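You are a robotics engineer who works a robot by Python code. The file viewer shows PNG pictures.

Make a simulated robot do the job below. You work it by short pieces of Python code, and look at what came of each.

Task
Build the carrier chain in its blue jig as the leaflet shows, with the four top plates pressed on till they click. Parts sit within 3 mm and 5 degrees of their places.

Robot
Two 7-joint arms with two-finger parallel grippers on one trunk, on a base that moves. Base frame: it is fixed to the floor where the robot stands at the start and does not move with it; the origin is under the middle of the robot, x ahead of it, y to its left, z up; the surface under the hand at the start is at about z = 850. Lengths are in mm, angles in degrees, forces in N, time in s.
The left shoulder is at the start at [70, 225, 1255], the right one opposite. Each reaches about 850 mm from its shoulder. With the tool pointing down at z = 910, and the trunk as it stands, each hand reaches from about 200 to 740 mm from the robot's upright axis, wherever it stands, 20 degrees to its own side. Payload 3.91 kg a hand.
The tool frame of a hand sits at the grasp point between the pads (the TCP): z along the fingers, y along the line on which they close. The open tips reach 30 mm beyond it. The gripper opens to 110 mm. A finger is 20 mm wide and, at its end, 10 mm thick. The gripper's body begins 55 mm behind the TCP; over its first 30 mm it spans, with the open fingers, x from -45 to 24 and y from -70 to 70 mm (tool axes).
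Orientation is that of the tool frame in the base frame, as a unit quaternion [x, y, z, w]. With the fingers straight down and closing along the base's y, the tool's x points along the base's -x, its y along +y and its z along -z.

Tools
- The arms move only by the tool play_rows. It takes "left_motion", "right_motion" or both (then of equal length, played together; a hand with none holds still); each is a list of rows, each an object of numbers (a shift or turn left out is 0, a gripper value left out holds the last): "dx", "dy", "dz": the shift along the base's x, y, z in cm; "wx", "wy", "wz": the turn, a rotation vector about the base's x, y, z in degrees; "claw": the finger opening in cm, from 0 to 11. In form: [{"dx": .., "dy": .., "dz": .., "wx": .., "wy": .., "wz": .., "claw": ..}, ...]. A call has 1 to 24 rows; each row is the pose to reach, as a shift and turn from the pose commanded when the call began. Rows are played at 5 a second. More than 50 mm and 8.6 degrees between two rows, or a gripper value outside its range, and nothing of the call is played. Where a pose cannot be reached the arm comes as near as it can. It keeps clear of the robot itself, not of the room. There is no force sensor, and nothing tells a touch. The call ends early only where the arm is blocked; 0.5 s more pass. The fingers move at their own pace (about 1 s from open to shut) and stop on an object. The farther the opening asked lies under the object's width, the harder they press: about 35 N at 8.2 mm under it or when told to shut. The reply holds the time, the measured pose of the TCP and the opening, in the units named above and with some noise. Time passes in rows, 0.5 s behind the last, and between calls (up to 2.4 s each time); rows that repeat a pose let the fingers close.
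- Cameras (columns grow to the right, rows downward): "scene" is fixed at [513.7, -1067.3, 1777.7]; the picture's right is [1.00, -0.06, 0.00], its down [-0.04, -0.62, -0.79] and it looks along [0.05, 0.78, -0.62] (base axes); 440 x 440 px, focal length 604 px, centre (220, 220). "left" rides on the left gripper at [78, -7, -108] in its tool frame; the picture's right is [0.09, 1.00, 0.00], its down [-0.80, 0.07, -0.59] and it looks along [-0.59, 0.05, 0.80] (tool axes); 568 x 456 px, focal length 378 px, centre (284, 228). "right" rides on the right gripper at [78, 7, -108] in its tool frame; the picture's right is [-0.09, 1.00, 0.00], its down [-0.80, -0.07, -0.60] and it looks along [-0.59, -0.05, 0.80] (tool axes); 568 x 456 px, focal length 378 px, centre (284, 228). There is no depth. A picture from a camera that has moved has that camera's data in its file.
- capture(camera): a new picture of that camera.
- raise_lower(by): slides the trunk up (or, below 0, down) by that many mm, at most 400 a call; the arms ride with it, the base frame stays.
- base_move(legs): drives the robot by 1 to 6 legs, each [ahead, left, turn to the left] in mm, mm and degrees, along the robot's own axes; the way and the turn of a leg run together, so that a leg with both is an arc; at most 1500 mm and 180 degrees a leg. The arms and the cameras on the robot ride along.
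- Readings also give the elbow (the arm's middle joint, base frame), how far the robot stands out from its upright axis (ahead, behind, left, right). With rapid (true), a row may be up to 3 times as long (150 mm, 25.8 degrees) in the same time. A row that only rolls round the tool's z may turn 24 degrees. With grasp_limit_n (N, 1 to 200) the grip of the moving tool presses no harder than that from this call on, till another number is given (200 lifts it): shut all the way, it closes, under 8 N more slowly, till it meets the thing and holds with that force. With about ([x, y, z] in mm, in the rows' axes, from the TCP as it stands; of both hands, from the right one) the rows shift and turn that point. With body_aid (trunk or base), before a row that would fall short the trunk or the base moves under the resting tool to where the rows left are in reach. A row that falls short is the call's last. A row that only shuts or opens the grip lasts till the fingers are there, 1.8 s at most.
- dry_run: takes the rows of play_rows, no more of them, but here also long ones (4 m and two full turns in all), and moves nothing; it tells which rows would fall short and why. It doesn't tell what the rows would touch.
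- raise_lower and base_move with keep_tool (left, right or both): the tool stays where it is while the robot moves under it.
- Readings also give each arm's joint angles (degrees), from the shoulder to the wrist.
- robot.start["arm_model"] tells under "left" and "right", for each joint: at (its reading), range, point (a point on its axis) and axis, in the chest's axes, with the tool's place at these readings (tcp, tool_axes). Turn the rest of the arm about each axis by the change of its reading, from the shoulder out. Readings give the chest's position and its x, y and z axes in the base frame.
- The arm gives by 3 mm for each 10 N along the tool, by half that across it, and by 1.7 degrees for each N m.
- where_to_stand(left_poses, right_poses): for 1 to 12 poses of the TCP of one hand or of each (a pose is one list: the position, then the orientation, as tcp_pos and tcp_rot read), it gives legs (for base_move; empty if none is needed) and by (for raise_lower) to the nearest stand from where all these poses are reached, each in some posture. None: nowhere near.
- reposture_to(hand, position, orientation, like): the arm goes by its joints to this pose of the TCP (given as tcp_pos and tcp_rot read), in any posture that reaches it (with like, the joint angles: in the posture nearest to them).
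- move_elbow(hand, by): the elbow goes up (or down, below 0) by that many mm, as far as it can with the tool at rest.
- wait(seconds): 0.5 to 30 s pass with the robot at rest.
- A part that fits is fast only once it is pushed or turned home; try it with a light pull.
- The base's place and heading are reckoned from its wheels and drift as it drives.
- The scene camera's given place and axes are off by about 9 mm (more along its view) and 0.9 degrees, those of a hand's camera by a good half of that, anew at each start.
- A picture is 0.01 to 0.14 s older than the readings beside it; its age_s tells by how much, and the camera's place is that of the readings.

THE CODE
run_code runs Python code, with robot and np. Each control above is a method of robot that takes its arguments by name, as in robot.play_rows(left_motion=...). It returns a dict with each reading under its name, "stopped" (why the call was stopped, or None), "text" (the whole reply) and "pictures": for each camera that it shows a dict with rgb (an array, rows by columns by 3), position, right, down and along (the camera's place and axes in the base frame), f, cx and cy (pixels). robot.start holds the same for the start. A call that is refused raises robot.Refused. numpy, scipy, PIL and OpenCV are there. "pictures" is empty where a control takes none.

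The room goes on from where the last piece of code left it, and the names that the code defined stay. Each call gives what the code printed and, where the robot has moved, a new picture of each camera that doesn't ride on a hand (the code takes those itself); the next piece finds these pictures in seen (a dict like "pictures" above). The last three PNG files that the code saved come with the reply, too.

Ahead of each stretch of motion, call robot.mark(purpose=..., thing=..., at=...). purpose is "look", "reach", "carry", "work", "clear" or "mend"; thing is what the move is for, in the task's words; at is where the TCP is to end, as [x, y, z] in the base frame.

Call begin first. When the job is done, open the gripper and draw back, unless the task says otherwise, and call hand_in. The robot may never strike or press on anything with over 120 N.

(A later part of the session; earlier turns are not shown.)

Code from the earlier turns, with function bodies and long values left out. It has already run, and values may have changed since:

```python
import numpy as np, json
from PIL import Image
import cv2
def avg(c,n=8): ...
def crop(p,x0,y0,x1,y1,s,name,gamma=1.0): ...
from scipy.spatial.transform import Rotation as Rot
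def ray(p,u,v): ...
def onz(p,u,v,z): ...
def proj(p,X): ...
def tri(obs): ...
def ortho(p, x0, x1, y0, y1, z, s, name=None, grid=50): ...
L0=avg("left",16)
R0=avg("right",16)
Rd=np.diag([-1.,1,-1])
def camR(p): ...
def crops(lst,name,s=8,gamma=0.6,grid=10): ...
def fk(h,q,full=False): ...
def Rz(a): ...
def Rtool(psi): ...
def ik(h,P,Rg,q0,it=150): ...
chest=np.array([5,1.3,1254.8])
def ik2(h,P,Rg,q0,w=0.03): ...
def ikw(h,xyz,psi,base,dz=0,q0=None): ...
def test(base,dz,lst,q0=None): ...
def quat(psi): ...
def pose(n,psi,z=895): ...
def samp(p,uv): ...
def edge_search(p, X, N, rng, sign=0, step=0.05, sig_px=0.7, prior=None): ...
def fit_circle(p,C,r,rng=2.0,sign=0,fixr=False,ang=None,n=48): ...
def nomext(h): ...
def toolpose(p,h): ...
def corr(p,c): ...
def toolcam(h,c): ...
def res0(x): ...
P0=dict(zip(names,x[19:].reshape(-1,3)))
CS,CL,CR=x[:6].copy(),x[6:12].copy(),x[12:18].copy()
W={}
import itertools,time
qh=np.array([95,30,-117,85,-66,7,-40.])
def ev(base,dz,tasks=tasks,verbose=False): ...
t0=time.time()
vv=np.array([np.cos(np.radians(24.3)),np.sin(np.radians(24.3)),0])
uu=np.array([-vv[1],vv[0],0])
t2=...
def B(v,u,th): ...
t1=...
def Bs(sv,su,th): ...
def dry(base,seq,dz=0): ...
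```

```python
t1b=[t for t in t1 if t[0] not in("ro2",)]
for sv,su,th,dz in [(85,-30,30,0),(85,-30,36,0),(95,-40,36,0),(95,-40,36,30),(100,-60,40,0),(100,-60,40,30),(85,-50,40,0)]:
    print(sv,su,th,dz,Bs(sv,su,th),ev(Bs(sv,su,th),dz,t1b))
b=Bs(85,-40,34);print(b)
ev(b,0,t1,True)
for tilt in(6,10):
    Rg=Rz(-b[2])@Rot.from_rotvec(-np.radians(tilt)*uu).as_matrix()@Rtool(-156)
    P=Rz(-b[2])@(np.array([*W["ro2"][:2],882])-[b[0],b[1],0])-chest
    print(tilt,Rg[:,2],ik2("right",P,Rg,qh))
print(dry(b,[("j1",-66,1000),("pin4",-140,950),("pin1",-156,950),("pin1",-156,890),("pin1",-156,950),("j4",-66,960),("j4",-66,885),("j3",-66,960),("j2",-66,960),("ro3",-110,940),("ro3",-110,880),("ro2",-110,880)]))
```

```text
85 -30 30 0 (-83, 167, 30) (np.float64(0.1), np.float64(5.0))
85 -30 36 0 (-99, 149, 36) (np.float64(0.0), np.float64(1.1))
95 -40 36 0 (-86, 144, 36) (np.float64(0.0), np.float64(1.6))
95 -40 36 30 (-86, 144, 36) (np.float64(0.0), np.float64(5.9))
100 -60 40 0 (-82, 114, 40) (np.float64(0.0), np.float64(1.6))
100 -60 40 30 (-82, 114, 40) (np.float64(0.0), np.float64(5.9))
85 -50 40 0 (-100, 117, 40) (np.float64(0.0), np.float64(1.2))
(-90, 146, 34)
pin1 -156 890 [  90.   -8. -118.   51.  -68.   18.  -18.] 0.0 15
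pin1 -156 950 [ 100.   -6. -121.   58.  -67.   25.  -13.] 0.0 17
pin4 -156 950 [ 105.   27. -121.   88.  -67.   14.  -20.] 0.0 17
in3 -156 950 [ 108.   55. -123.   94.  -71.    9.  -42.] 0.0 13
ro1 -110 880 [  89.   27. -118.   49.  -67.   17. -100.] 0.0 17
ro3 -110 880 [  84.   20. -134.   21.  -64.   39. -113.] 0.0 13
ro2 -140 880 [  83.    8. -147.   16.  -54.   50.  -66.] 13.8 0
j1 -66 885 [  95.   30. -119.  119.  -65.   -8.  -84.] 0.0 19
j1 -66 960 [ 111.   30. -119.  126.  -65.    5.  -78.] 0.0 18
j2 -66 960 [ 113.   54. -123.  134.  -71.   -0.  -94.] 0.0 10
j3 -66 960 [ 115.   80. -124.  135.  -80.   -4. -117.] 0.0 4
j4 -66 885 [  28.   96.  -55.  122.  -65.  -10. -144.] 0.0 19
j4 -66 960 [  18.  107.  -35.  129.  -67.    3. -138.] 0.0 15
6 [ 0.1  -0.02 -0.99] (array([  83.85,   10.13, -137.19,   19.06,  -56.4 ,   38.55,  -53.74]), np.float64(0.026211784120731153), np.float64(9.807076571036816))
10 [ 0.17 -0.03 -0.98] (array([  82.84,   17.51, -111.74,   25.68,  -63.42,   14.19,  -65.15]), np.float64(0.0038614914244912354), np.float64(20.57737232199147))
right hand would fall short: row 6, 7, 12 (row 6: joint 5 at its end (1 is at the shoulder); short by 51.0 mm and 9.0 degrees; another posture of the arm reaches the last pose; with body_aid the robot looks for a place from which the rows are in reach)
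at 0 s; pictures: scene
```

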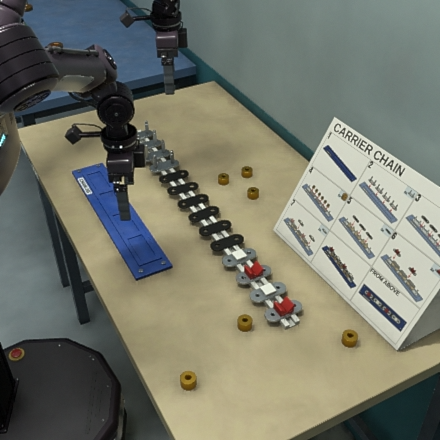

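```python
tA=[("pin1",-156,890),("pin1",-156,950),("pin4",-156,950),("in1",-156,950),("in3",-156,890),("j1",-66,885),("j1",-66,960),("j2",-66,960),("j3",-66,960),("j4",-66,885),("j4",-66,960)]
tB=[("in1",-156,890),("in1",-156,950),("in6",-156,950),("r2",-156,890),("ro1",-110,880),("ro3",-110,880),("ro5",-110,880),("ro5",-110,950),("ro6",-110,880),("ro6",-110,930),("j1",-66,905),("j1",-66,970),("j3",-66,970),("j4",-66,905),("j4",-66,970)]
for s in [(45,0,24),(50,-10,28),(40,10,28)]:
    b=Bs(*s);print(s,b,ev(b,0,tA))
    print(dry(b,[("j1",-66,1000),("pin1",-156,950),("pin1",-156,890),("pin1",-156,950),("j4",-66,960),("j4",-66,885),("j4",-66,960),("pin2",-156,950),("j3",-66,960),("j3",-66,885)]))
for s in [(105,-260,34),(110,-270,38),(115,-280,36)]:
    b=Bs(*s);print(s,b,ev(b,0,tB))
    print(dry(b,[("j4",-66,970),("ro1",-110,940),("ro3",-110,880),("j1",-66,960),("j1",-66,900),("j2",-66,960),("ro6",-110,930),("ro6",-110,880),("j3",-66,960),("ro5",-110,950),("ro5",-110,880),("ro5",-110,950),("j4",-66,960),("j4",-66,900)]))
ev(Bs(50,-10,28),0,tA,True);ev(Bs(110,-270,38),0,tB,True)
```

```text
(45, 0, 24) (-114, 196, 24) (np.float64(0.0), np.float64(1.2))
every row is in reach
(50, -10, 28) (-118, 177, 28) (np.float64(0.4), np.float64(0.0))
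right hand would fall short: row 5, 7 (row 5: joint 3, 5 at its end (1 is at the shoulder); short by 9.0 mm and 2.0 degrees; another posture of the arm reaches the last pose; with body_aid the robot looks for a place from which the rows are in reach)
(40, 10, 28) (-135, 191, 28) (np.float64(0.4), np.float64(0.0))
right hand would fall short: row 5, 7 (row 5: joint 3, 5 at its end (1 is at the shoulder); short by 9.0 mm and 1.0 degrees; another posture of the arm reaches the last pose; with body_aid the robot looks for a place from which the rows are in reach)
(105, -260, 34) (19, -46, 34) (np.float64(0.0), np.float64(2.3))
right hand would fall short: row 10, 11, 12, 13 (row 10: joint 4, 5 at its end (1 is at the shoulder); short by 254.0 mm and 23.0 degrees; another posture of the arm reaches the last pose; with body_aid the robot looks for a place from which the rows are in reach)
(110, -270, 38) (18, -67, 38) (np.float64(0.0), np.float64(6.4))
right hand would fall short: row 10, 13 (row 10: joint 4, 5 at its end (1 is at the shoulder); short by 292.0 mm and 26.0 degrees; another posture of the arm reaches the last pose; with body_aid the robot looks for a place from which the rows are in reach)
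(115, -280, 36) (31, -67, 36) (np.float64(0.0), np.float64(6.2))
right hand would fall short: row 10, 13 (row 10: joint 4, 5 at its end (1 is at the shoulder); short by 311.0 mm and 28.0 degrees; another posture of the arm reaches the last pose; with body_aid the robot looks for a place from which the rows are in reach)
pin1 -156 890 [  89.  -12. -119.   44.  -68.   20.  -26.] 0.0 11
pin1 -156 950 [  99.  -11. -122.   52.  -68.   27.  -20.] 0.0 12
pin4 -156 950 [ 104.   22. -121.   80.  -67.   17.  -27.] 0.0 17
in1 -156 950 [ 104.   31. -121.   84.  -68.   15.  -33.] 0.0 16
in3 -156 890 [  94.   46. -116.   79.  -67.    7.  -52.] 0.0 17
j1 -66 885 [  95.   31. -118.  116.  -65.   -6.  -93.] 0.0 19
j1 -66 960 [ 111.   31. -120.  123.  -65.    6.  -87.] 0.0 19
j2 -66 960 [ 113.   53. -123.  128.  -70.    2. -104.] 0.0 14
j3 -66 960 [ 116.   74. -126.  127.  -77.   -1. -126.] 0.0 7
j4 -66 885 [  78.   86.  -99.  113.  -71.   -9. -151.] 0.0 13
j4 -66 960 [ 137.   89. -144.  118.  -84.   -3. -148.] 0.4 0
in1 -156 890 [  92.    2. -118.   63.  -66.   15.  -12.] 0.0 18
in1 -156 950 [ 102.    2. -120.   69.  -66.   22.   -8.] 0.0 18
in6 -156 950 [ 109.   55. -123.  101.  -71.    7.  -32.] 0.0 13
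r2 -156 890 [  89.   79. -109.   80.  -71.    3.  -74.] 0.0 13
ro1 -110 880 [  86.   -4. -127.   27.  -67.   29.  -83.] 0.0 17
ro3 -110 880 [  85.    4. -128.   25.  -67.   31.  -93.] 0.0 17
ro5 -110 880 [  56.  121.  -97.  116.  -50.    1. -129.] 0.0 26
ro5 -110 950 [  53.  130.  -84.  121.  -58.    7. -127.] 0.0 17
ro6 -110 880 [  81.   50. -134.   20.  -61.   44. -138.] 0.0 13
ro6 -110 930 [  91.   53. -133.   25.  -70.   38. -144.] 0.0 14
j1 -66 905 [  96.  -10. -114.   85.  -66.    9.  -71.] 0.0 13
j1 -66 970 [ 109.   -9. -113.   90.  -64.   18.  -66.] 0.0 14
j3 -66 970 [ 113.   27. -118.  127.  -64.    7.  -70.] 0.0 17
j4 -66 905 [  98.   51. -120.  131.  -69.  -11.  -89.] 0.0 13
j4 -66 970 [ 115.   51. -123.  138.  -70.    1.  -83.] 0.0 6
at 0 s; pictures: scene
```

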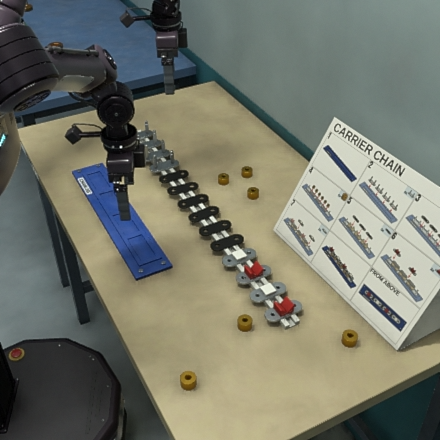

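```python
def Rtilt(psi,tilt=0): # tilt>0: fingers lean away from the camera side, about the closing axis
    return Rtool(psi)@Rot.from_euler('y',-tilt,degrees=True).as_matrix()
def dry(base,seq,dz=0):
    t0=np.array([369.3,-70.97,1066.7]);rows=[]
    for s in seq:
        n,psi,z=s[:3];tl=s[3] if len(s)>3 else 0
        P=Rz(-base[2])@(np.array([W[n][0],W[n][1],z-dz])-[base[0],base[1],0]);d=(P-t0)/10
        w=Rot.from_matrix(Rtilt(psi-base[2],tl)@Rd.T).as_rotvec(degrees=True)
        rows.append(dict(dx=d[0],dy=d[1],dz=d[2],wx=w[0],wy=w[1],wz=w[2]))
    return robot.dry_run(right_motion=rows)["text"][:130]
print(Rtilt(-156,10)[:,2],Rtilt(-156,-10)[:,2])
for dz in (0,40):
  for s in [(45,0,24),(60,-10,24),(60,0,20)]:
    b=Bs(*s);print("A",dz,s,b)
    print("  ",dry(b,[("j1",-66,1000),("pin1",-156,950),("pin1",-156,890),("pin1",-156,950),("j4",-66,960),("j4",-66,885),("j4",-66,960),("pin2",-156,950),("j3",-66,960),("j3",-66,885)],dz))
    print("  ",dry(b,[("j3",-66,1000),("ro1",-110,940),("ro1",-110,880),("j1",-66,960),("ro3",-156,940,-12),("ro3",-156,880,-12),("j2",-66,960,-12),("ro2",-156,940,-15),("ro2",-156,880,-15),("j2",-66,960,-15),("j2",-66,900,-15)],dz))
  for s in [(100,-270,24),(100,-290,28),(80,-280,26)]:
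    b=Bs(*s);print("B",dz,s,b)
    print("  ",dry(b,[("j4",-66,970),("ro6",-110,930),("ro6",-110,880),("j3",-66,960),("ro5",-66,930),("ro5",-66,880),("ro5",-66,930),("j4",-66,960),("j4",-66,900),("r2",-156,950),("r2",-156,890),("j1",-66,970),("j1",-66,900)],dz))
```

```text
[-0.16 -0.07 -0.98] [ 0.16  0.07 -0.98]
A 0 (45, 0, 24) (-114, 196, 24)
   every row is in reach
   every row is in reach
A 0 (60, -10, 24) (-97, 193, 24)
   every row is in reach
   every row is in reach
A 0 (60, 0, 20) (-88, 212, 20)
   every row is in reach
   every row is in reach
B 0 (100, -270, 24) (47, -28, 24)
   every row is in reach
B 0 (100, -290, 28) (43, -57, 28)
   right hand would fall short: row 10, 12, 13 (row 10: joint 3, 7 at its end (1 is at the shoulder); short by 274.0 mm and 199.0 deg
B 0 (80, -280, 26) (27, -51, 26)
   right hand would fall short: row 2, 3, 10, 12, 13 (row 2: joint 3 at its end (1 is at the shoulder); short by 5.0 mm and 0.0 degre
A 40 (45, 0, 24) (-114, 196, 24)
   every row is in reach
   every row is in reach
A 40 (60, -10, 24) (-97, 193, 24)
   every row is in reach
   every row is in reach
A 40 (60, 0, 20) (-88, 212, 20)
   every row is in reach
   every row is in reach
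B 40 (100, -270, 24) (47, -28, 24)
   right hand would fall short: row 13 (row 13: the arm would meet the robot's body; short by 9.0 mm and 0.0 degrees; the last pose i
B 40 (100, -290, 28) (43, -57, 28)
   right hand would fall short: row 10, 12, 13 (row 10: joint 3, 7 at its end (1 is at the shoulder); short by 276.0 mm and 200.0 deg
B 40 (80, -280, 26) (27, -51, 26)
   right hand would fall short: row 2, 3, 10, 12, 13 (row 2: joint 3 at its end (1 is at the shoulder); short by 7.0 mm and 1.0 degre
at 0 s; pictures: scene
```

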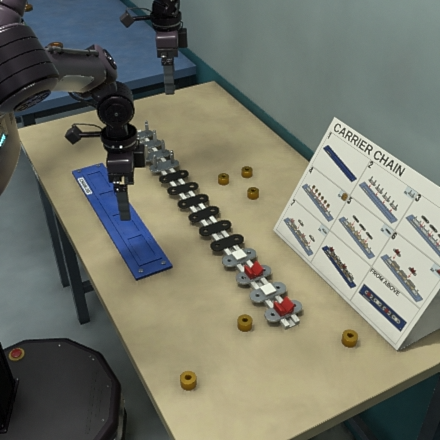

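```python
views={"L0":dict(p=L0,h="left",st=0),"R0":dict(p=R0,h="right",st=0)}
log=[]
def show(r):
    print("t",r.get("time"),"stopped",r["stopped"],"| tcp",r.get("right_tcp_pos"),r.get("right_tcp_rot"),"w",r.get("right_gripper_width"),"q",r.get("right_joint angles"),"chest",r.get("chest position"))
    log.append({k:v for k,v in r.items() if k!="pictures"})
def save(p,name,s=2,gamma=0.8):
    crop(p,0,0,p["rgb"].shape[1],p["rgb"].shape[0],s,name,gamma)
ST=1
def snap(name,n=8,h="right"):
    p=avg(h,n);p["rgb"]=p["rgb"].astype(np.float32);views[name]=dict(p=p,h=h,st=ST,w=log[-1].get(h+"_gripper_width"),rd=log[-1]);return p
robot.mark(purpose="reach",thing="pin links (stand square to the table)",at=[269,278,1067])
r=robot.base_move(legs=[[-55,210,24]]);show(r);print(r["text"])
p=snap("A1");save(p,"a.png");pl=snap("LA1",h="left");save(pl,"b.png")
print(toolpose(p,"right"))
```

```text
t 2.3 stopped None | tcp [267.1, 278.9, 1066.8] [-0.205, 0.979, -0.001, 0.0] w 110.0 q [135.0, 23.4, -120.4, 124.7, -58.3, 27.8, -171.9] chest [-94.1, 198.3, 1254.5]
time: 2.3
left_tcp_pos: [221.0, 612.7, 1167.8]
left_tcp_rot: [-0.206, 0.979, -0.002, 0.0]
left_gripper_width: 109.7
left_joint angles: [-25.9, 143.0, 36.8, 107.3, -70.9, 42.7, 144.1]
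left_elbow: [-79.6, 634.8, 1469.3]
right_tcp_pos: [267.1, 278.9, 1066.8]
right_tcp_rot: [-0.205, 0.979, -0.001, 0.0]
right_gripper_width: 110.0
right_joint angles: [135.0, 23.4, -120.4, 124.7, -58.3, 27.8, -171.9]
right_elbow: [289.5, 8.4, 1446.6]
trunk travel left (down, up): [-750.0, 190.0]
robot x, y, heading: [-99.0, 191.7, 23.8]
stands out: [511.0, 265.0, 479.0, 398.0]
chest position: [-94.1, 198.3, 1254.5]
chest axes: [[0.9153, 0.4027, -0.0031], [-0.4027, 0.9153, -0.0021], [0.002, 0.0031, 1.0]]
(array([[-0.92, -0.4 , -0.  ],
       [-0.4 ,  0.92, -0.  ],
       [ 0.  , -0.  , -1.  ]]), array([ 268.64,  278.67, 1066.76]))
at 2 s; pictures: scene, a.png, b.png
```

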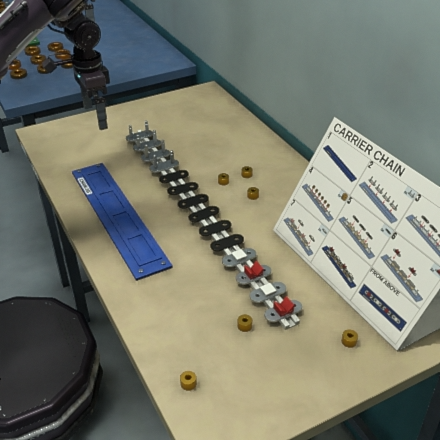

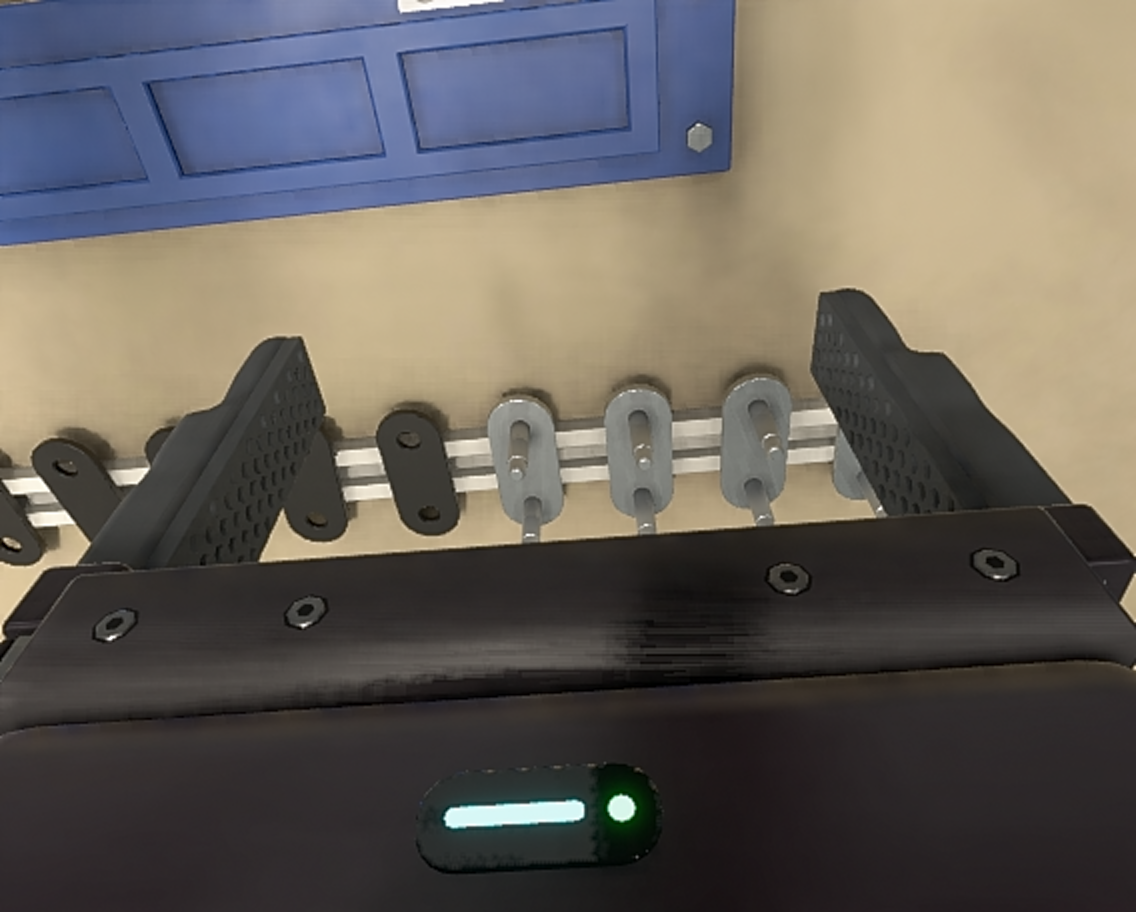

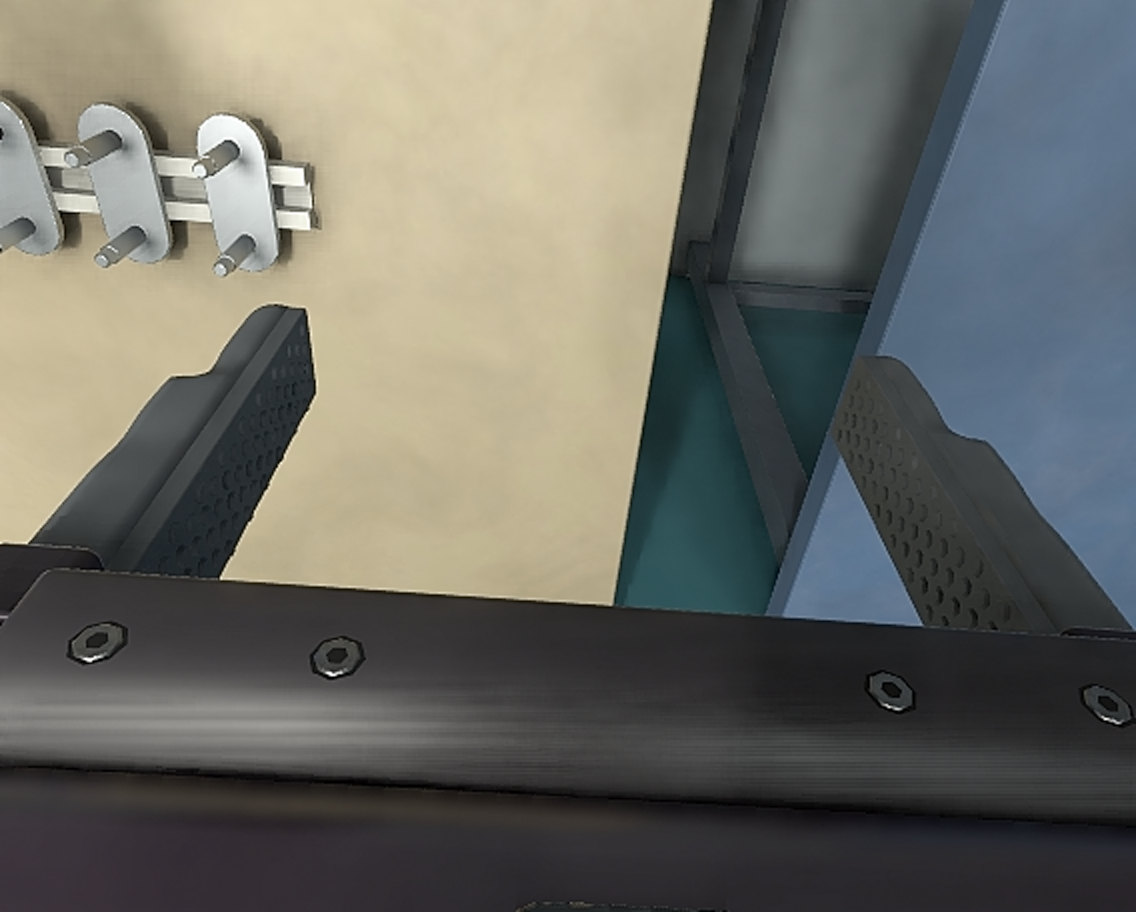

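```python
def now():
    p=robot.capture(camera="right")["pictures"]["right"];return toolpose(p,"right")
def yaw(R): return np.degrees(np.arctan2(-R[0,1],R[1,1]))
def mkrows(R0_,t0,wps,vmax=40.,amax=8.3):
    rows=[];Rp,tp=R0_,np.array(t0,float)
    for wp in wps:
        t,R=np.array(wp["t"],float),wp.get("R",Rp)
        rv=Rot.from_matrix(R@Rp.T).as_rotvec()
        n=max(wp.get("n",1),int(np.ceil(max(np.linalg.norm(t-tp)/wp.get("v",vmax),np.degrees(np.linalg.norm(rv))/amax)-1e-9)))
        for i in range(1,n+1):
            s=i/n;Ri=Rot.from_rotvec(rv*s).as_matrix()@Rp;d=(tp+(t-tp)*s-t0)/10
            w=Rot.from_matrix(Ri@R0_.T).as_rotvec(degrees=True)
            row=dict(dx=float(d[0]),dy=float(d[1]),dz=float(d[2]),wx=float(w[0]),wy=float(w[1]),wz=float(w[2]))
            if "claw" in wp: row["claw"]=wp["claw"]/10
            rows.append(row)
        Rp,tp=R,t
    return rows,Rp,tp
CMD={}
def go(wps,frm=None,check=True,**kw):
    R0_,t0=now() if frm is None else frm
    rows,Rn,tn=mkrows(R0_,t0,wps)
    assert len(rows)<=24,len(rows)
    if check:
        d=robot.dry_run(right_motion=rows)["text"]
        if "every row is in reach" not in d: print("NOT PLAYED:",d);raise RuntimeError("reach")
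    r=robot.play_rows(right_motion=rows,**kw);show(r)
    CMD["R"],CMD["t"]=Rn,tn
    R,t=now();print(len(rows),"rows; at",t,"err",t-tn,"rot err",Rot.from_matrix(R@Rn.T).as_rotvec(degrees=True),"yaw",round(yaw(R),2))
    if r["stopped"]: print(r["text"])
    return r
robot.mark(purpose="reach",thing="first pin link",at=[430,316,890])
r=go([dict(t=[350,300,1005],R=Rtool(-66),claw=48)])
p=snap("A2");save(p,"a.png")
```

```text
t 5.4 stopped None | tcp [350.3, 298.6, 1004.9] [0.543, 0.84, -0.002, 0.003] w 47.5 q [117.6, 22.7, -120.7, 106.8, -64.8, 18.6, -99.2] chest [-91.7, 197.0, 1254.8]
11 rows; at [ 349.64  299.49 1004.5 ] err [-0.36 -0.51 -0.5 ] rot err [-0.33 -0.15  0.31] yaw -65.69
at 5 s; pictures: scene, a.png
```

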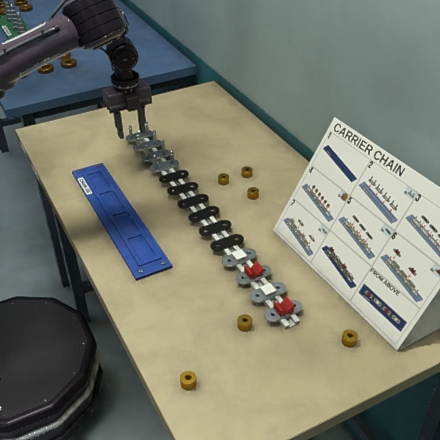

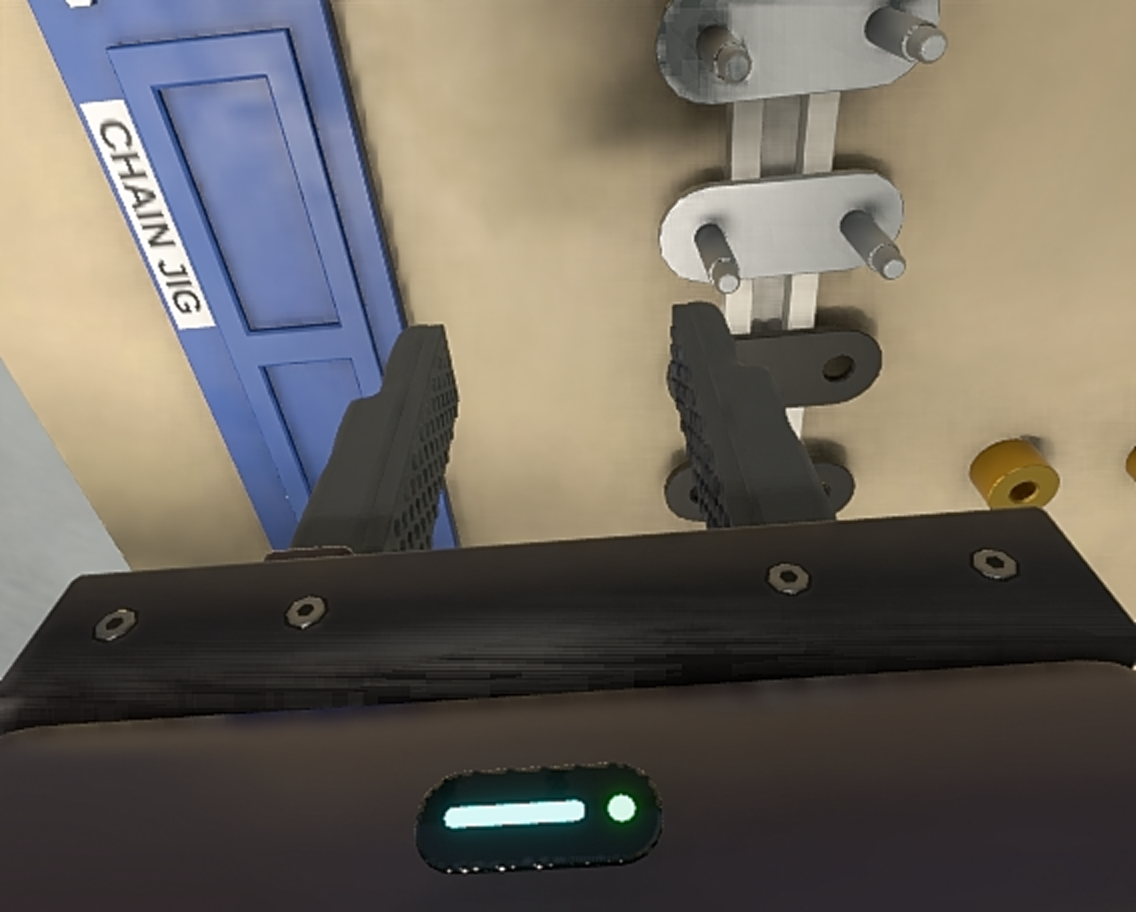

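```python
r=go([dict(t=[428.5,316,942],R=Rtool(-156),claw=48)])
p=snap("A3");save(p,"a.png")
print(r["text"])
```

```text
t 8.3 stopped None | tcp [430.0, 313.7, 942.1] [0.979, 0.205, 0.002, -0.001] w 47.5 q [100.4, 21.2, -114.5, 84.3, -70.0, 11.3, -27.1] chest [-92.1, 197.2, 1253.3]
11 rows; at [428.01 313.56 941.22] err [-0.49 -2.44 -0.78] rot err [ 0.12 -0.33 -0.22] yaw -156.22
time: 8.3
left_tcp_pos: [221.5, 611.0, 1169.4]
left_tcp_rot: [-0.206, 0.979, -0.001, 0.0]
left_gripper_width: 109.7
left_joint angles: [-25.7, 143.0, 36.8, 107.4, -71.1, 42.8, 144.1]
left_elbow: [-79.1, 629.6, 1470.1]
right_tcp_pos: [430.0, 313.7, 942.1]
right_tcp_rot: [0.979, 0.205, 0.002, -0.001]
right_gripper_width: 47.5
right_joint angles: [100.4, 21.2, -114.5, 84.3, -70.0, 11.3, -27.1]
right_elbow: [355.5, 47.8, 1296.9]
right joints allow a turn about the tool's z of: [200.0, -160.0]
trunk travel left (down, up): [-750.0, 190.0]
robot x, y, heading: [-99.0, 191.6, 23.8]
stands out: [632.0, 265.0, 477.0, 393.0]
chest position: [-92.1, 197.2, 1253.3]
chest axes: [[0.9155, 0.4023, -0.0042], [-0.4023, 0.9155, -0.0008], [0.0035, 0.0024, 1.0]]
at 8 s; pictures: scene, a.png
```

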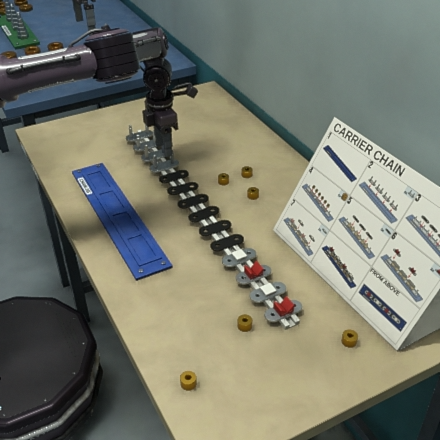

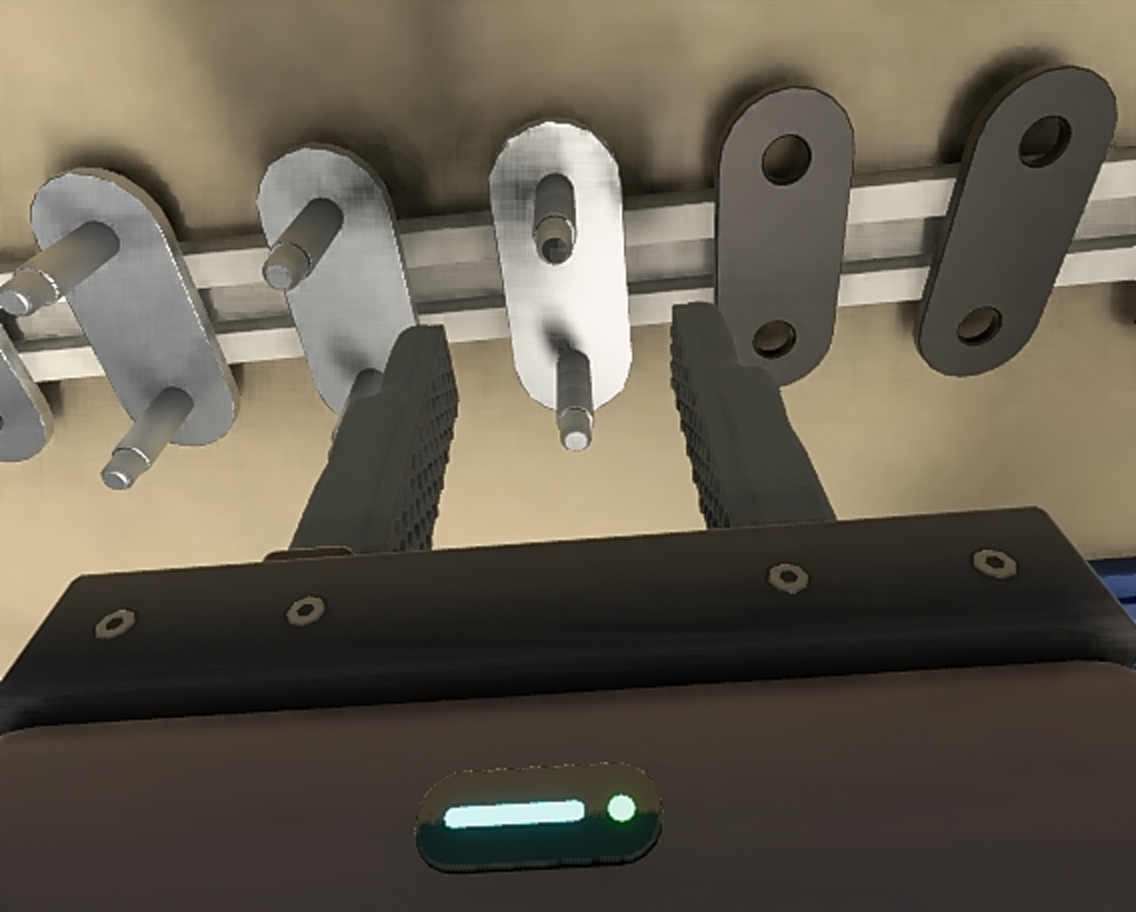

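```python
print(r["pictures"].keys())
for k,q in r["pictures"].items(): print(k,q["position"],q["age_s"])
print(views["A3"]["p"]["position"])
for i in range(3):
    q=robot.capture(camera="right")["pictures"]["right"];print(q["position"],q["along"],q["age_s"])
print(toolpose(q,"right")[1])
for n in("A1","A2","A3"):
    R,t=toolpose(views[n]["p"],"right");rd=views[n]["rd"]
    Rr=Rot.from_quat(rd["right_tcp_rot"]).as_matrix()
    P,Rf=fk("right",rd["right_joint angles"]);Cx=np.array(rd["chest axes"]).T
    print(n,t,"reading-cam",rd["right_tcp_pos"]-t,Rot.from_matrix(Rr@R.T).as_rotvec(degrees=True),"fk-cam",Cx@P+rd["chest position"]-t)
A3=views["A3"]["p"]
crops([(A3,235,50,325,235),(A3,345,30,440,200)],"a.png",s=6,gamma=0.9)
crops([(A3,0,75,130,255),(views["A2"]["p"],320,75,460,160)],"b.png",s=6,gamma=0.9)
```

```text
dict_keys([])
[ 501.7  338.6 1050.1]
[ 501.7  338.6 1050.1] [-0.56 -0.19 -0.81] 0.032
[ 501.7  338.6 1050.1] [-0.56 -0.19 -0.81] 0.032
[ 501.7  338.6 1050.1] [-0.56 -0.19 -0.81] 0.032
[428.01 313.56 941.22]
A1 [ 268.64  278.67 1066.76] reading-cam [-1.54  0.23  0.04] [ 0.05 -0.16  0.03] fk-cam [-4.14 -1.36  1.27]
A2 [ 349.64  299.49 1004.5 ] reading-cam [ 0.66 -0.89  0.4 ] [-0.05 -0.01 -0.07] fk-cam [-2.27 -3.48  1.28]
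A3 [428.01 313.56 941.22] reading-cam [1.99 0.14 0.88] [ 0.04  0.13 -0.12] fk-cam [-2.87 -0.73  1.99]
at 8 s; pictures: a.png, b.png
```

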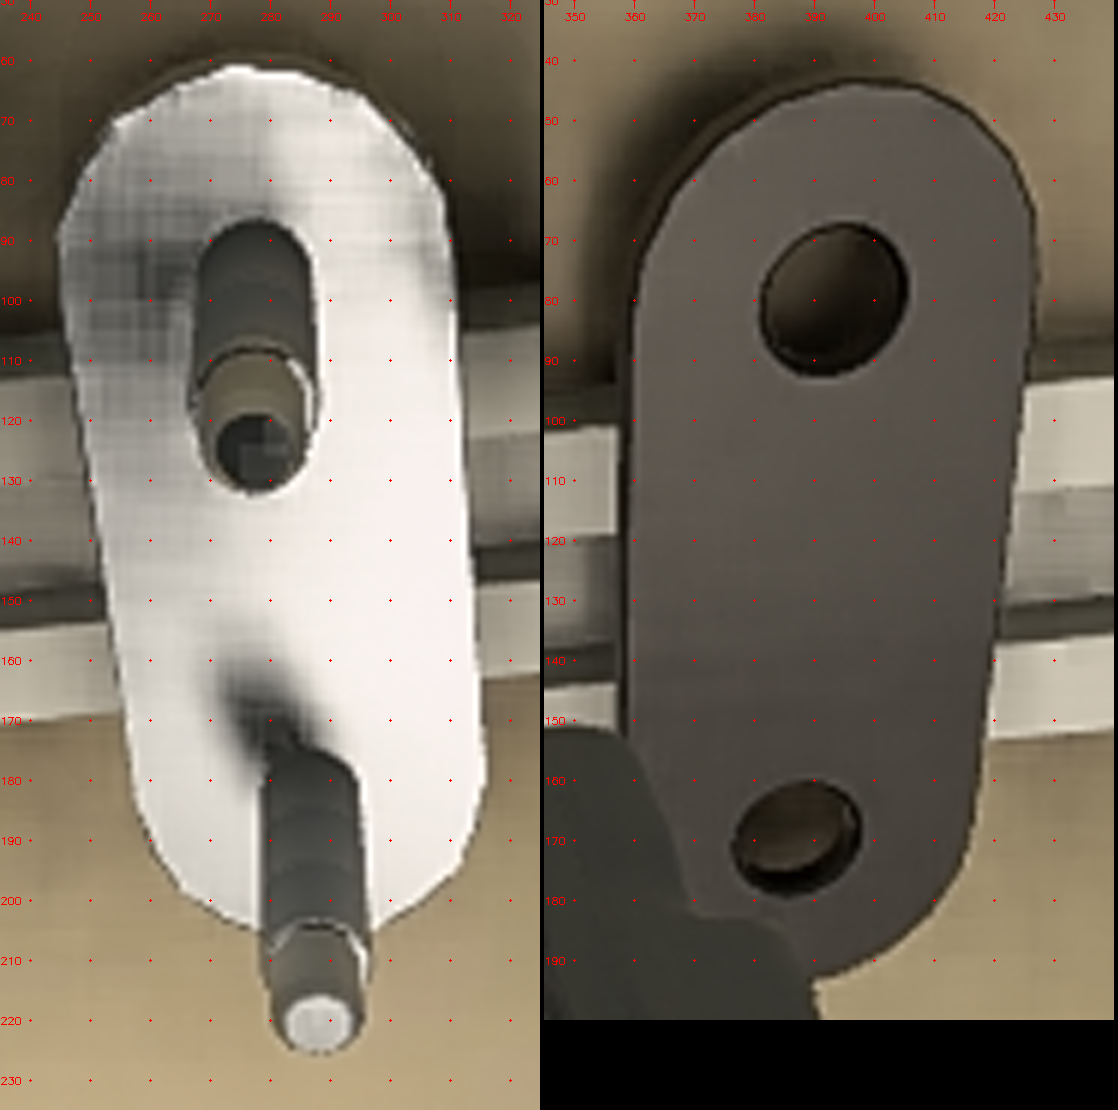

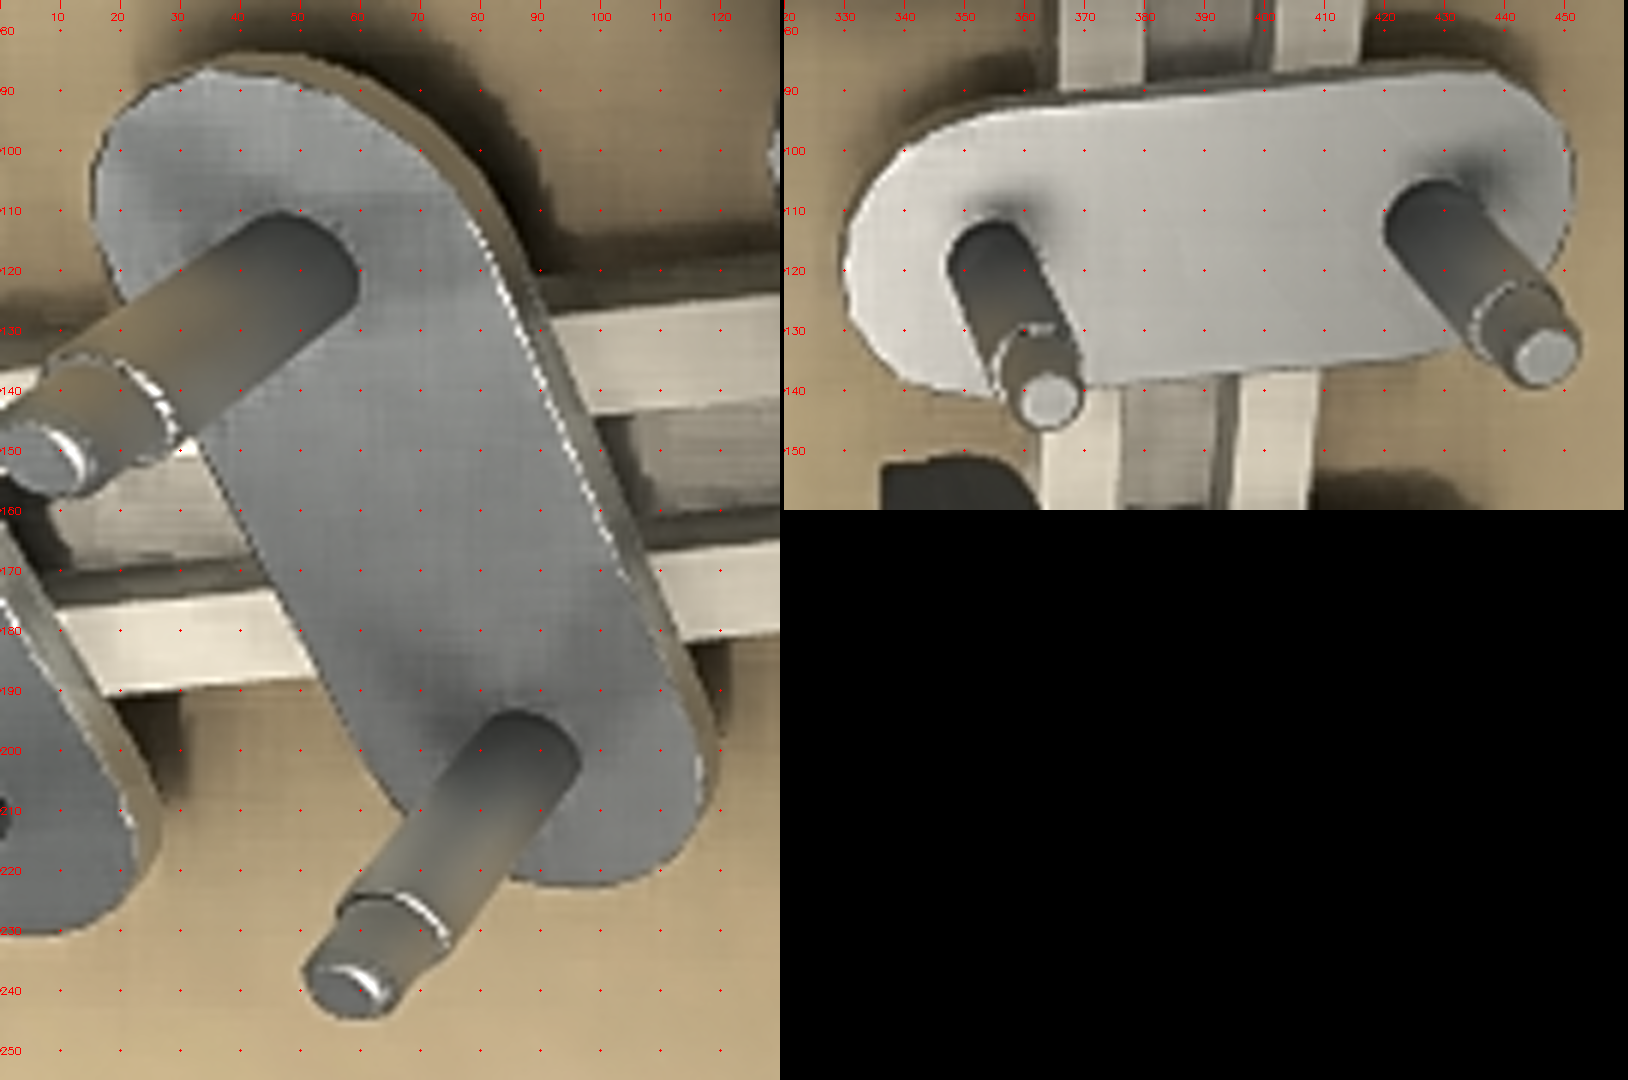

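```python
def camof(n,c=None,dv=None):
    v=views[n];p=v["p"]
    if c is None: c=CR if v["h"]=="right" else CL
    q=corr(p,c)
    dv=v.get("dv",np.zeros(6)) if dv is None else dv
    Rv=Rot.from_rotvec(np.radians(dv[3:])).as_matrix();t=toolpose(p,v["h"])[1]
    q["position"]=t+dv[:3]+Rv@(q["position"]-t)
    for k in("right","down","along"): q[k]=Rv@q[k]
    return q
A1,A2=views["A1"]["p"],views["A2"]["p"]
crops([(A2,45,5,195,200),(A1,190,5,375,95)],"a.png",s=4,gamma=0.8)
crops([(A1,0,20,200,105)],"b.png",s=7,gamma=0.8)
crops([(A3,185,150,240,280),(A3,325,140,380,270),(A2,325,140,380,270)],"c.png",s=8,gamma=0.5)
```

```text
at 8 s; pictures: a.png, b.png, c.png
```

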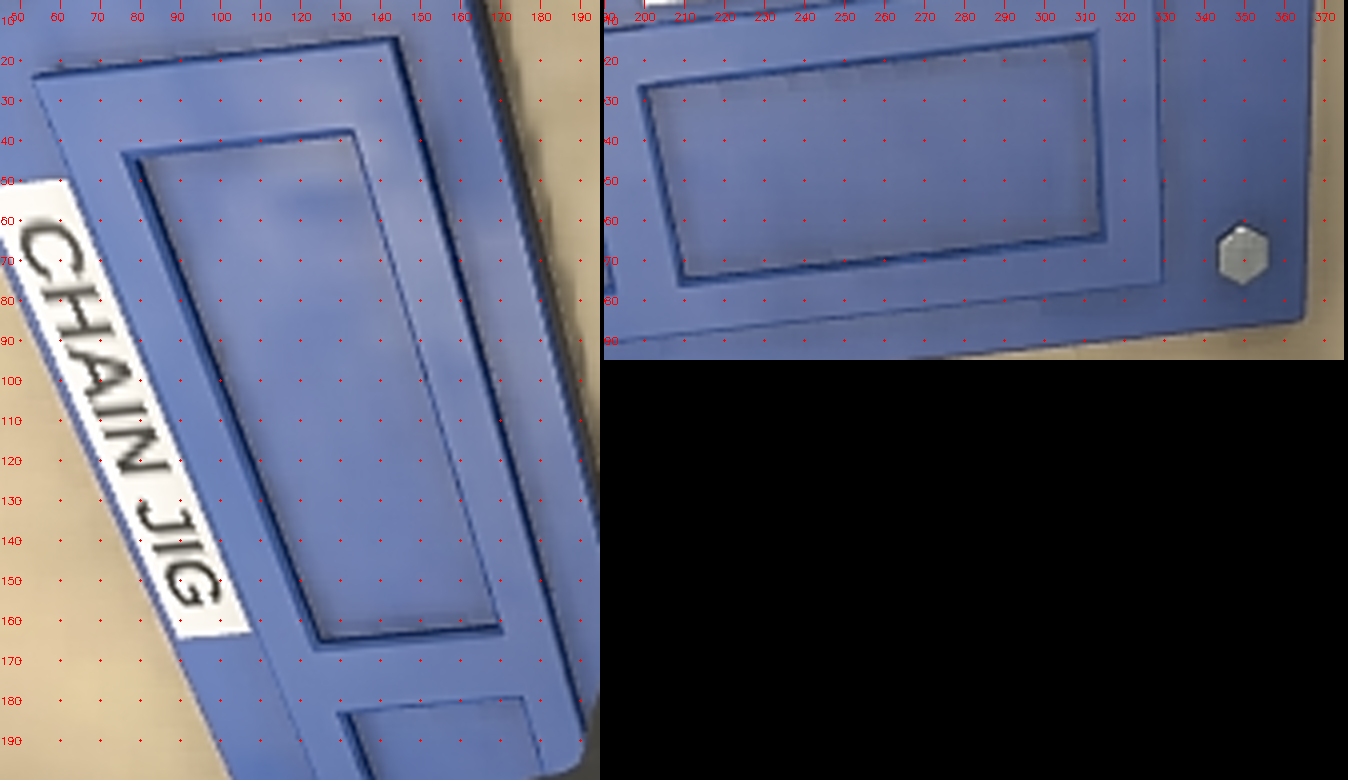

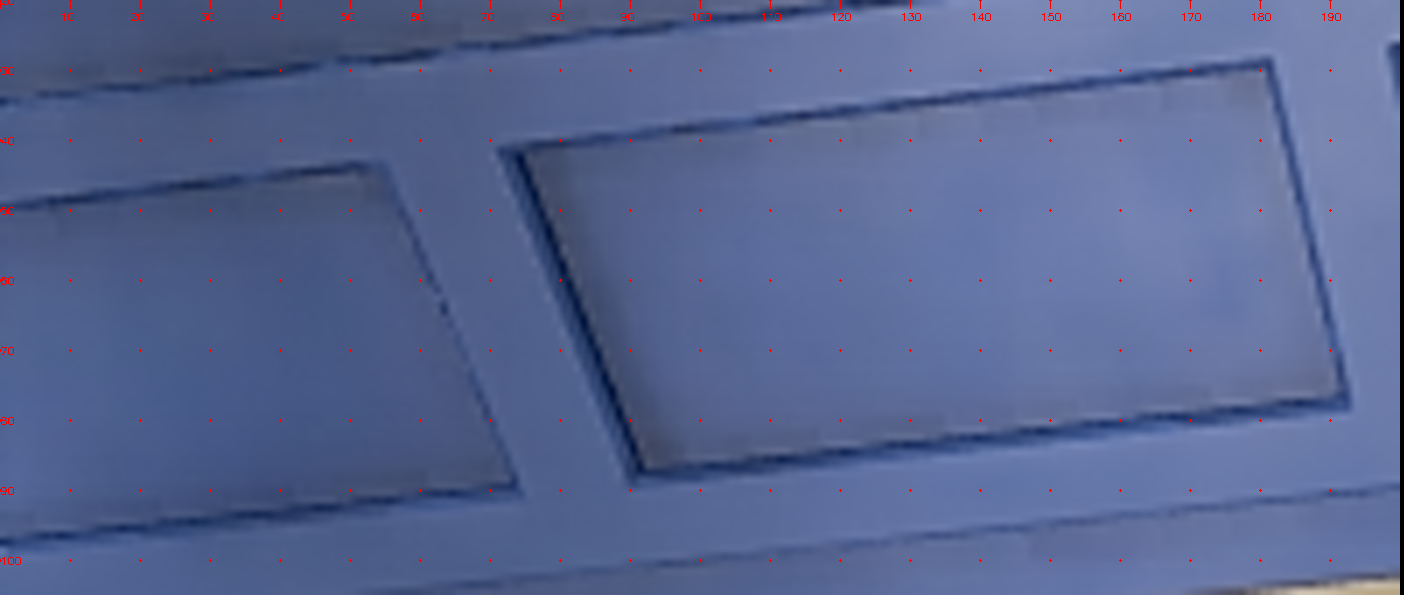

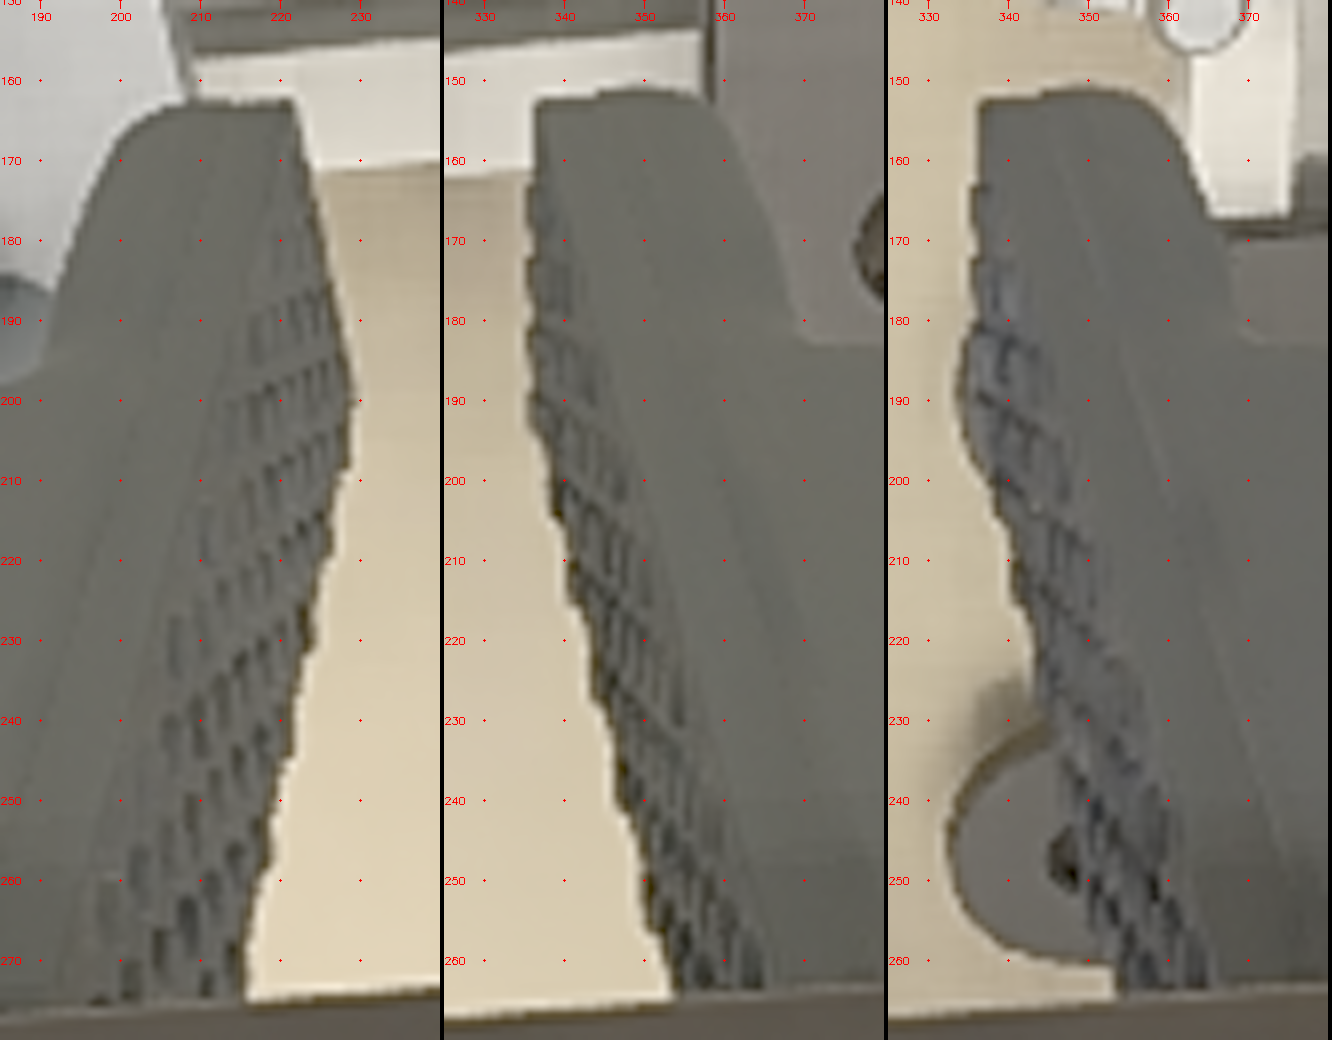

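```python
def Rzr(a):
    a=np.radians(a);c,s=np.cos(a),np.sin(a);return np.array([[c,-s,0],[s,c,0],[0,0,1.]])
def arc(cx,r,z,a):
    a=np.radians(a);N=np.c_[np.cos(a),np.sin(a),0*a];return N*r+[cx,0,z],N
def seg(a,b,n,N):
    s=((np.arange(n)+.5)/n)[:,None];return np.array(a)*(1-s)+np.array(b)*s,np.tile(np.array(N,float),(n,1))
def stadium(hp,r,z,poly=False):
    out=[seg([-hp,r,z],[hp,r,z],14,[0,1,0]),seg([-hp,-r,z],[hp,-r,z],14,[0,-1,0])]
    for sg in(1,-1):
        a=np.arange(-82.5,83,15 if not poly else 15)+(0 if sg>0 else 180)
        X,N=arc(sg*hp,r*(0.978 if poly else 0.994),z,a);out.append((X,N))
    return np.vstack([o[0] for o in out]),np.vstack([o[1] for o in out])
# each model: list of (X, N, sign, range_px, weight, tag) in the part's own frame; cl = camera in that frame
def m_pin(D,cx,cl,z0,low=None):
    out=[];az=np.degrees(np.arctan2(cl[1],cl[0]-cx));dist=np.hypot(cl[1],cl[0]-cx)
    da=np.degrees(np.arccos(min(0.9,D["pr"]/dist)))
    for s in(1,-1):
        a=np.radians(az+s*da);n=np.array([np.cos(a),np.sin(a),0]);b=np.array([cx,0,0])+n*D["pr"]
        zl=z0+1 if low is None else z0+low
        if zl<z0+D["sh"]-3: out.append((*seg(b+[0,0,zl],b+[0,0,z0+D["sh"]-1],10,n),0,1.,"shank"))
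    if low is None: out.append((*arc(cx,D["pr"],z0,az+np.linspace(-60,60,7)),0,1.,"foot"))
    out.append((*arc(cx,D["tr"],z0+D["ph"],az+np.linspace(-100,100,11)),0,1.,"tip"))
    return out
def m_link(D,cl,low=None):
    hp=D["p"]/2;out=[(*stadium(hp,D["lr"],0,True),0,1.,"out")] if low is None else []
    for cx in(-hp,hp): out+=m_pin(D,cx,cl,0,low)
    return out
def m_inner(D,cl):
    hp=D["p"]/2;out=[(*stadium(hp,D["ir"],0),0,1.,"out")]
    for cx in(-hp,hp): out.append((*arc(cx,D["ih"],0,np.arange(0,360,18.)),0,1.,"hole"))
    return out
def rect(cx,L,Wd,z,n1=12,n2=6):
    o=[seg([cx-L/2+3,s*Wd/2,z],[cx+L/2-3,s*Wd/2,z],n1,[0,s,0]) for s in(1,-1)]+[seg([cx+s*L/2,-Wd/2+3,z],[cx+s*L/2,Wd/2-3,z],n2,[s,0,0]) for s in(1,-1)]
    return np.vstack([a[0] for a in o]),np.vstack([a[1] for a in o])
def m_jig(D,cl,pk=(0,1,2,3)):
    out=[(*rect((1.5-i)*2*D["p"],D["kL"],D["kW"],0),1,0.7,"pocket") for i in pk]
    return out
def m_rail(D,cl):
    out=[]
    for y,s in((D["ra"],1),(D["rb"],-1),(-D["rb"],1),(-D["ra"],-1)):
        out.append((*seg([-400,y,0],[400,y,0],160,[0,s,0]),-1,0.7,"rail"))
    return out
MOD={"link":m_link,"inner":m_inner,"jig":m_jig,"rail":m_rail}
D=dict(p=50.,lr=16.,ir=16.,ih=6.4,pr=5.,sh=29.,ph=36.,tr=2.8,kL=86.5,kW=36.,ra=14.,rb=6.,zl=863.5,zi=863.5,zj=857.5,zr=859.)
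def gmask(cam_tool,g):
    m=np.zeros((456,568),np.uint8)
    for s in(1,-1):
        for pts in ([(x,s*(g/2+y),z) for x in(-10.3,10.3) for y,z in((0,30.3),(9,30.3),(12,25),(14,5),(0,5))],[(x,s*(g/2+y),z) for x in(-10.3,10.3) for y,z in((0,10),(19,10),(24,-45),(0,-45))]):
            cv2.fillConvexPoly(m,cv2.convexHull(np.round(proj(cam_tool,np.array(pts))).astype(np.int32)),1)
    cv2.fillPoly(m,[np.array([(38,287),(522,252),(568,310),(568,456),(0,456),(0,335)],np.int32)],1)
    return cv2.dilate(m,np.ones((7,7),np.uint8))
OB={}
for i in range(1,5): OB[f"pin{i}"]=dict(m="link",x=W[f"pin{i}"][0]-1.5,y=W[f"pin{i}"][1],a=24.,z="zl")
for i in range(1,7):
    a,b=P0[f"in{i}n"],P0[f"in{i}f"];OB[f"in{i}"]=dict(m="inner",x=W[f"in{i}"][0],y=W[f"in{i}"][1],a=np.degrees(np.arctan2(*(b-a)[1::-1])),z="zi")
jc=(W["j1"]+W["j4"])/2;OB["jig"]=dict(m="jig",x=jc[0],y=jc[1],a=114.4,z="zj")
OB["rail"]=dict(m="rail",x=W["in3"][0],y=W["in3"][1],a=114.0,z="zr")
def oframe(o,D):
    if "R" in o: return o["R"],np.array(o["t"])
    return Rzr(o["a"]),np.array([o["x"],o["y"],D[o["z"]] if isinstance(o["z"],str) else o["z"]])
def curves(o,D,cam):
    R,t=oframe(o,D);cl=R.T@(cam["position"]-t)
    return [(X@R.T+t,N@R.T,*rest) for X,N,*rest in MOD[o["m"]](D,cl,**o.get("kw",{}))]
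def overlay(cam,objs,name,box=(0,0,568,300),s=2.7,gamma=0.75,pts=None,ret=False):
    x0,y0,x1,y1=box
    a=cv2.resize(np.clip(cam["rgb"],0,255).astype(np.float32)[y0:y1,x0:x1],None,fx=s,fy=s,interpolation=cv2.INTER_CUBIC)
    a=(255*(np.clip(a,0,255)/255)**gamma).astype(np.uint8).copy()
    def dot(uv,col):
        for u,v in uv:
            if abs(u)<2000 and abs(v)<2000: cv2.circle(a,(int(((u-x0)*s-.5)*16),int(((v-y0)*s-.5)*16)),18,col,-1,cv2.LINE_AA,4)
    for o in objs:
        for X,*_ in curves(OB[o] if isinstance(o,str) else o,D,cam):
            ok=(X-cam["position"])@cam["along"]>20
            dot(proj(cam,X[ok]),(255,0,0))
    if pts is not None: dot(pts,(0,255,0))
    if ret: return a
    Image.fromarray(a).save(name)
for n,f in(("A1","a.png"),("A2","b.png"),("A3","c.png")): overlay(camof(n),list(OB),f)
```

```text
at 8 s; pictures: a.png, b.png, c.png
```

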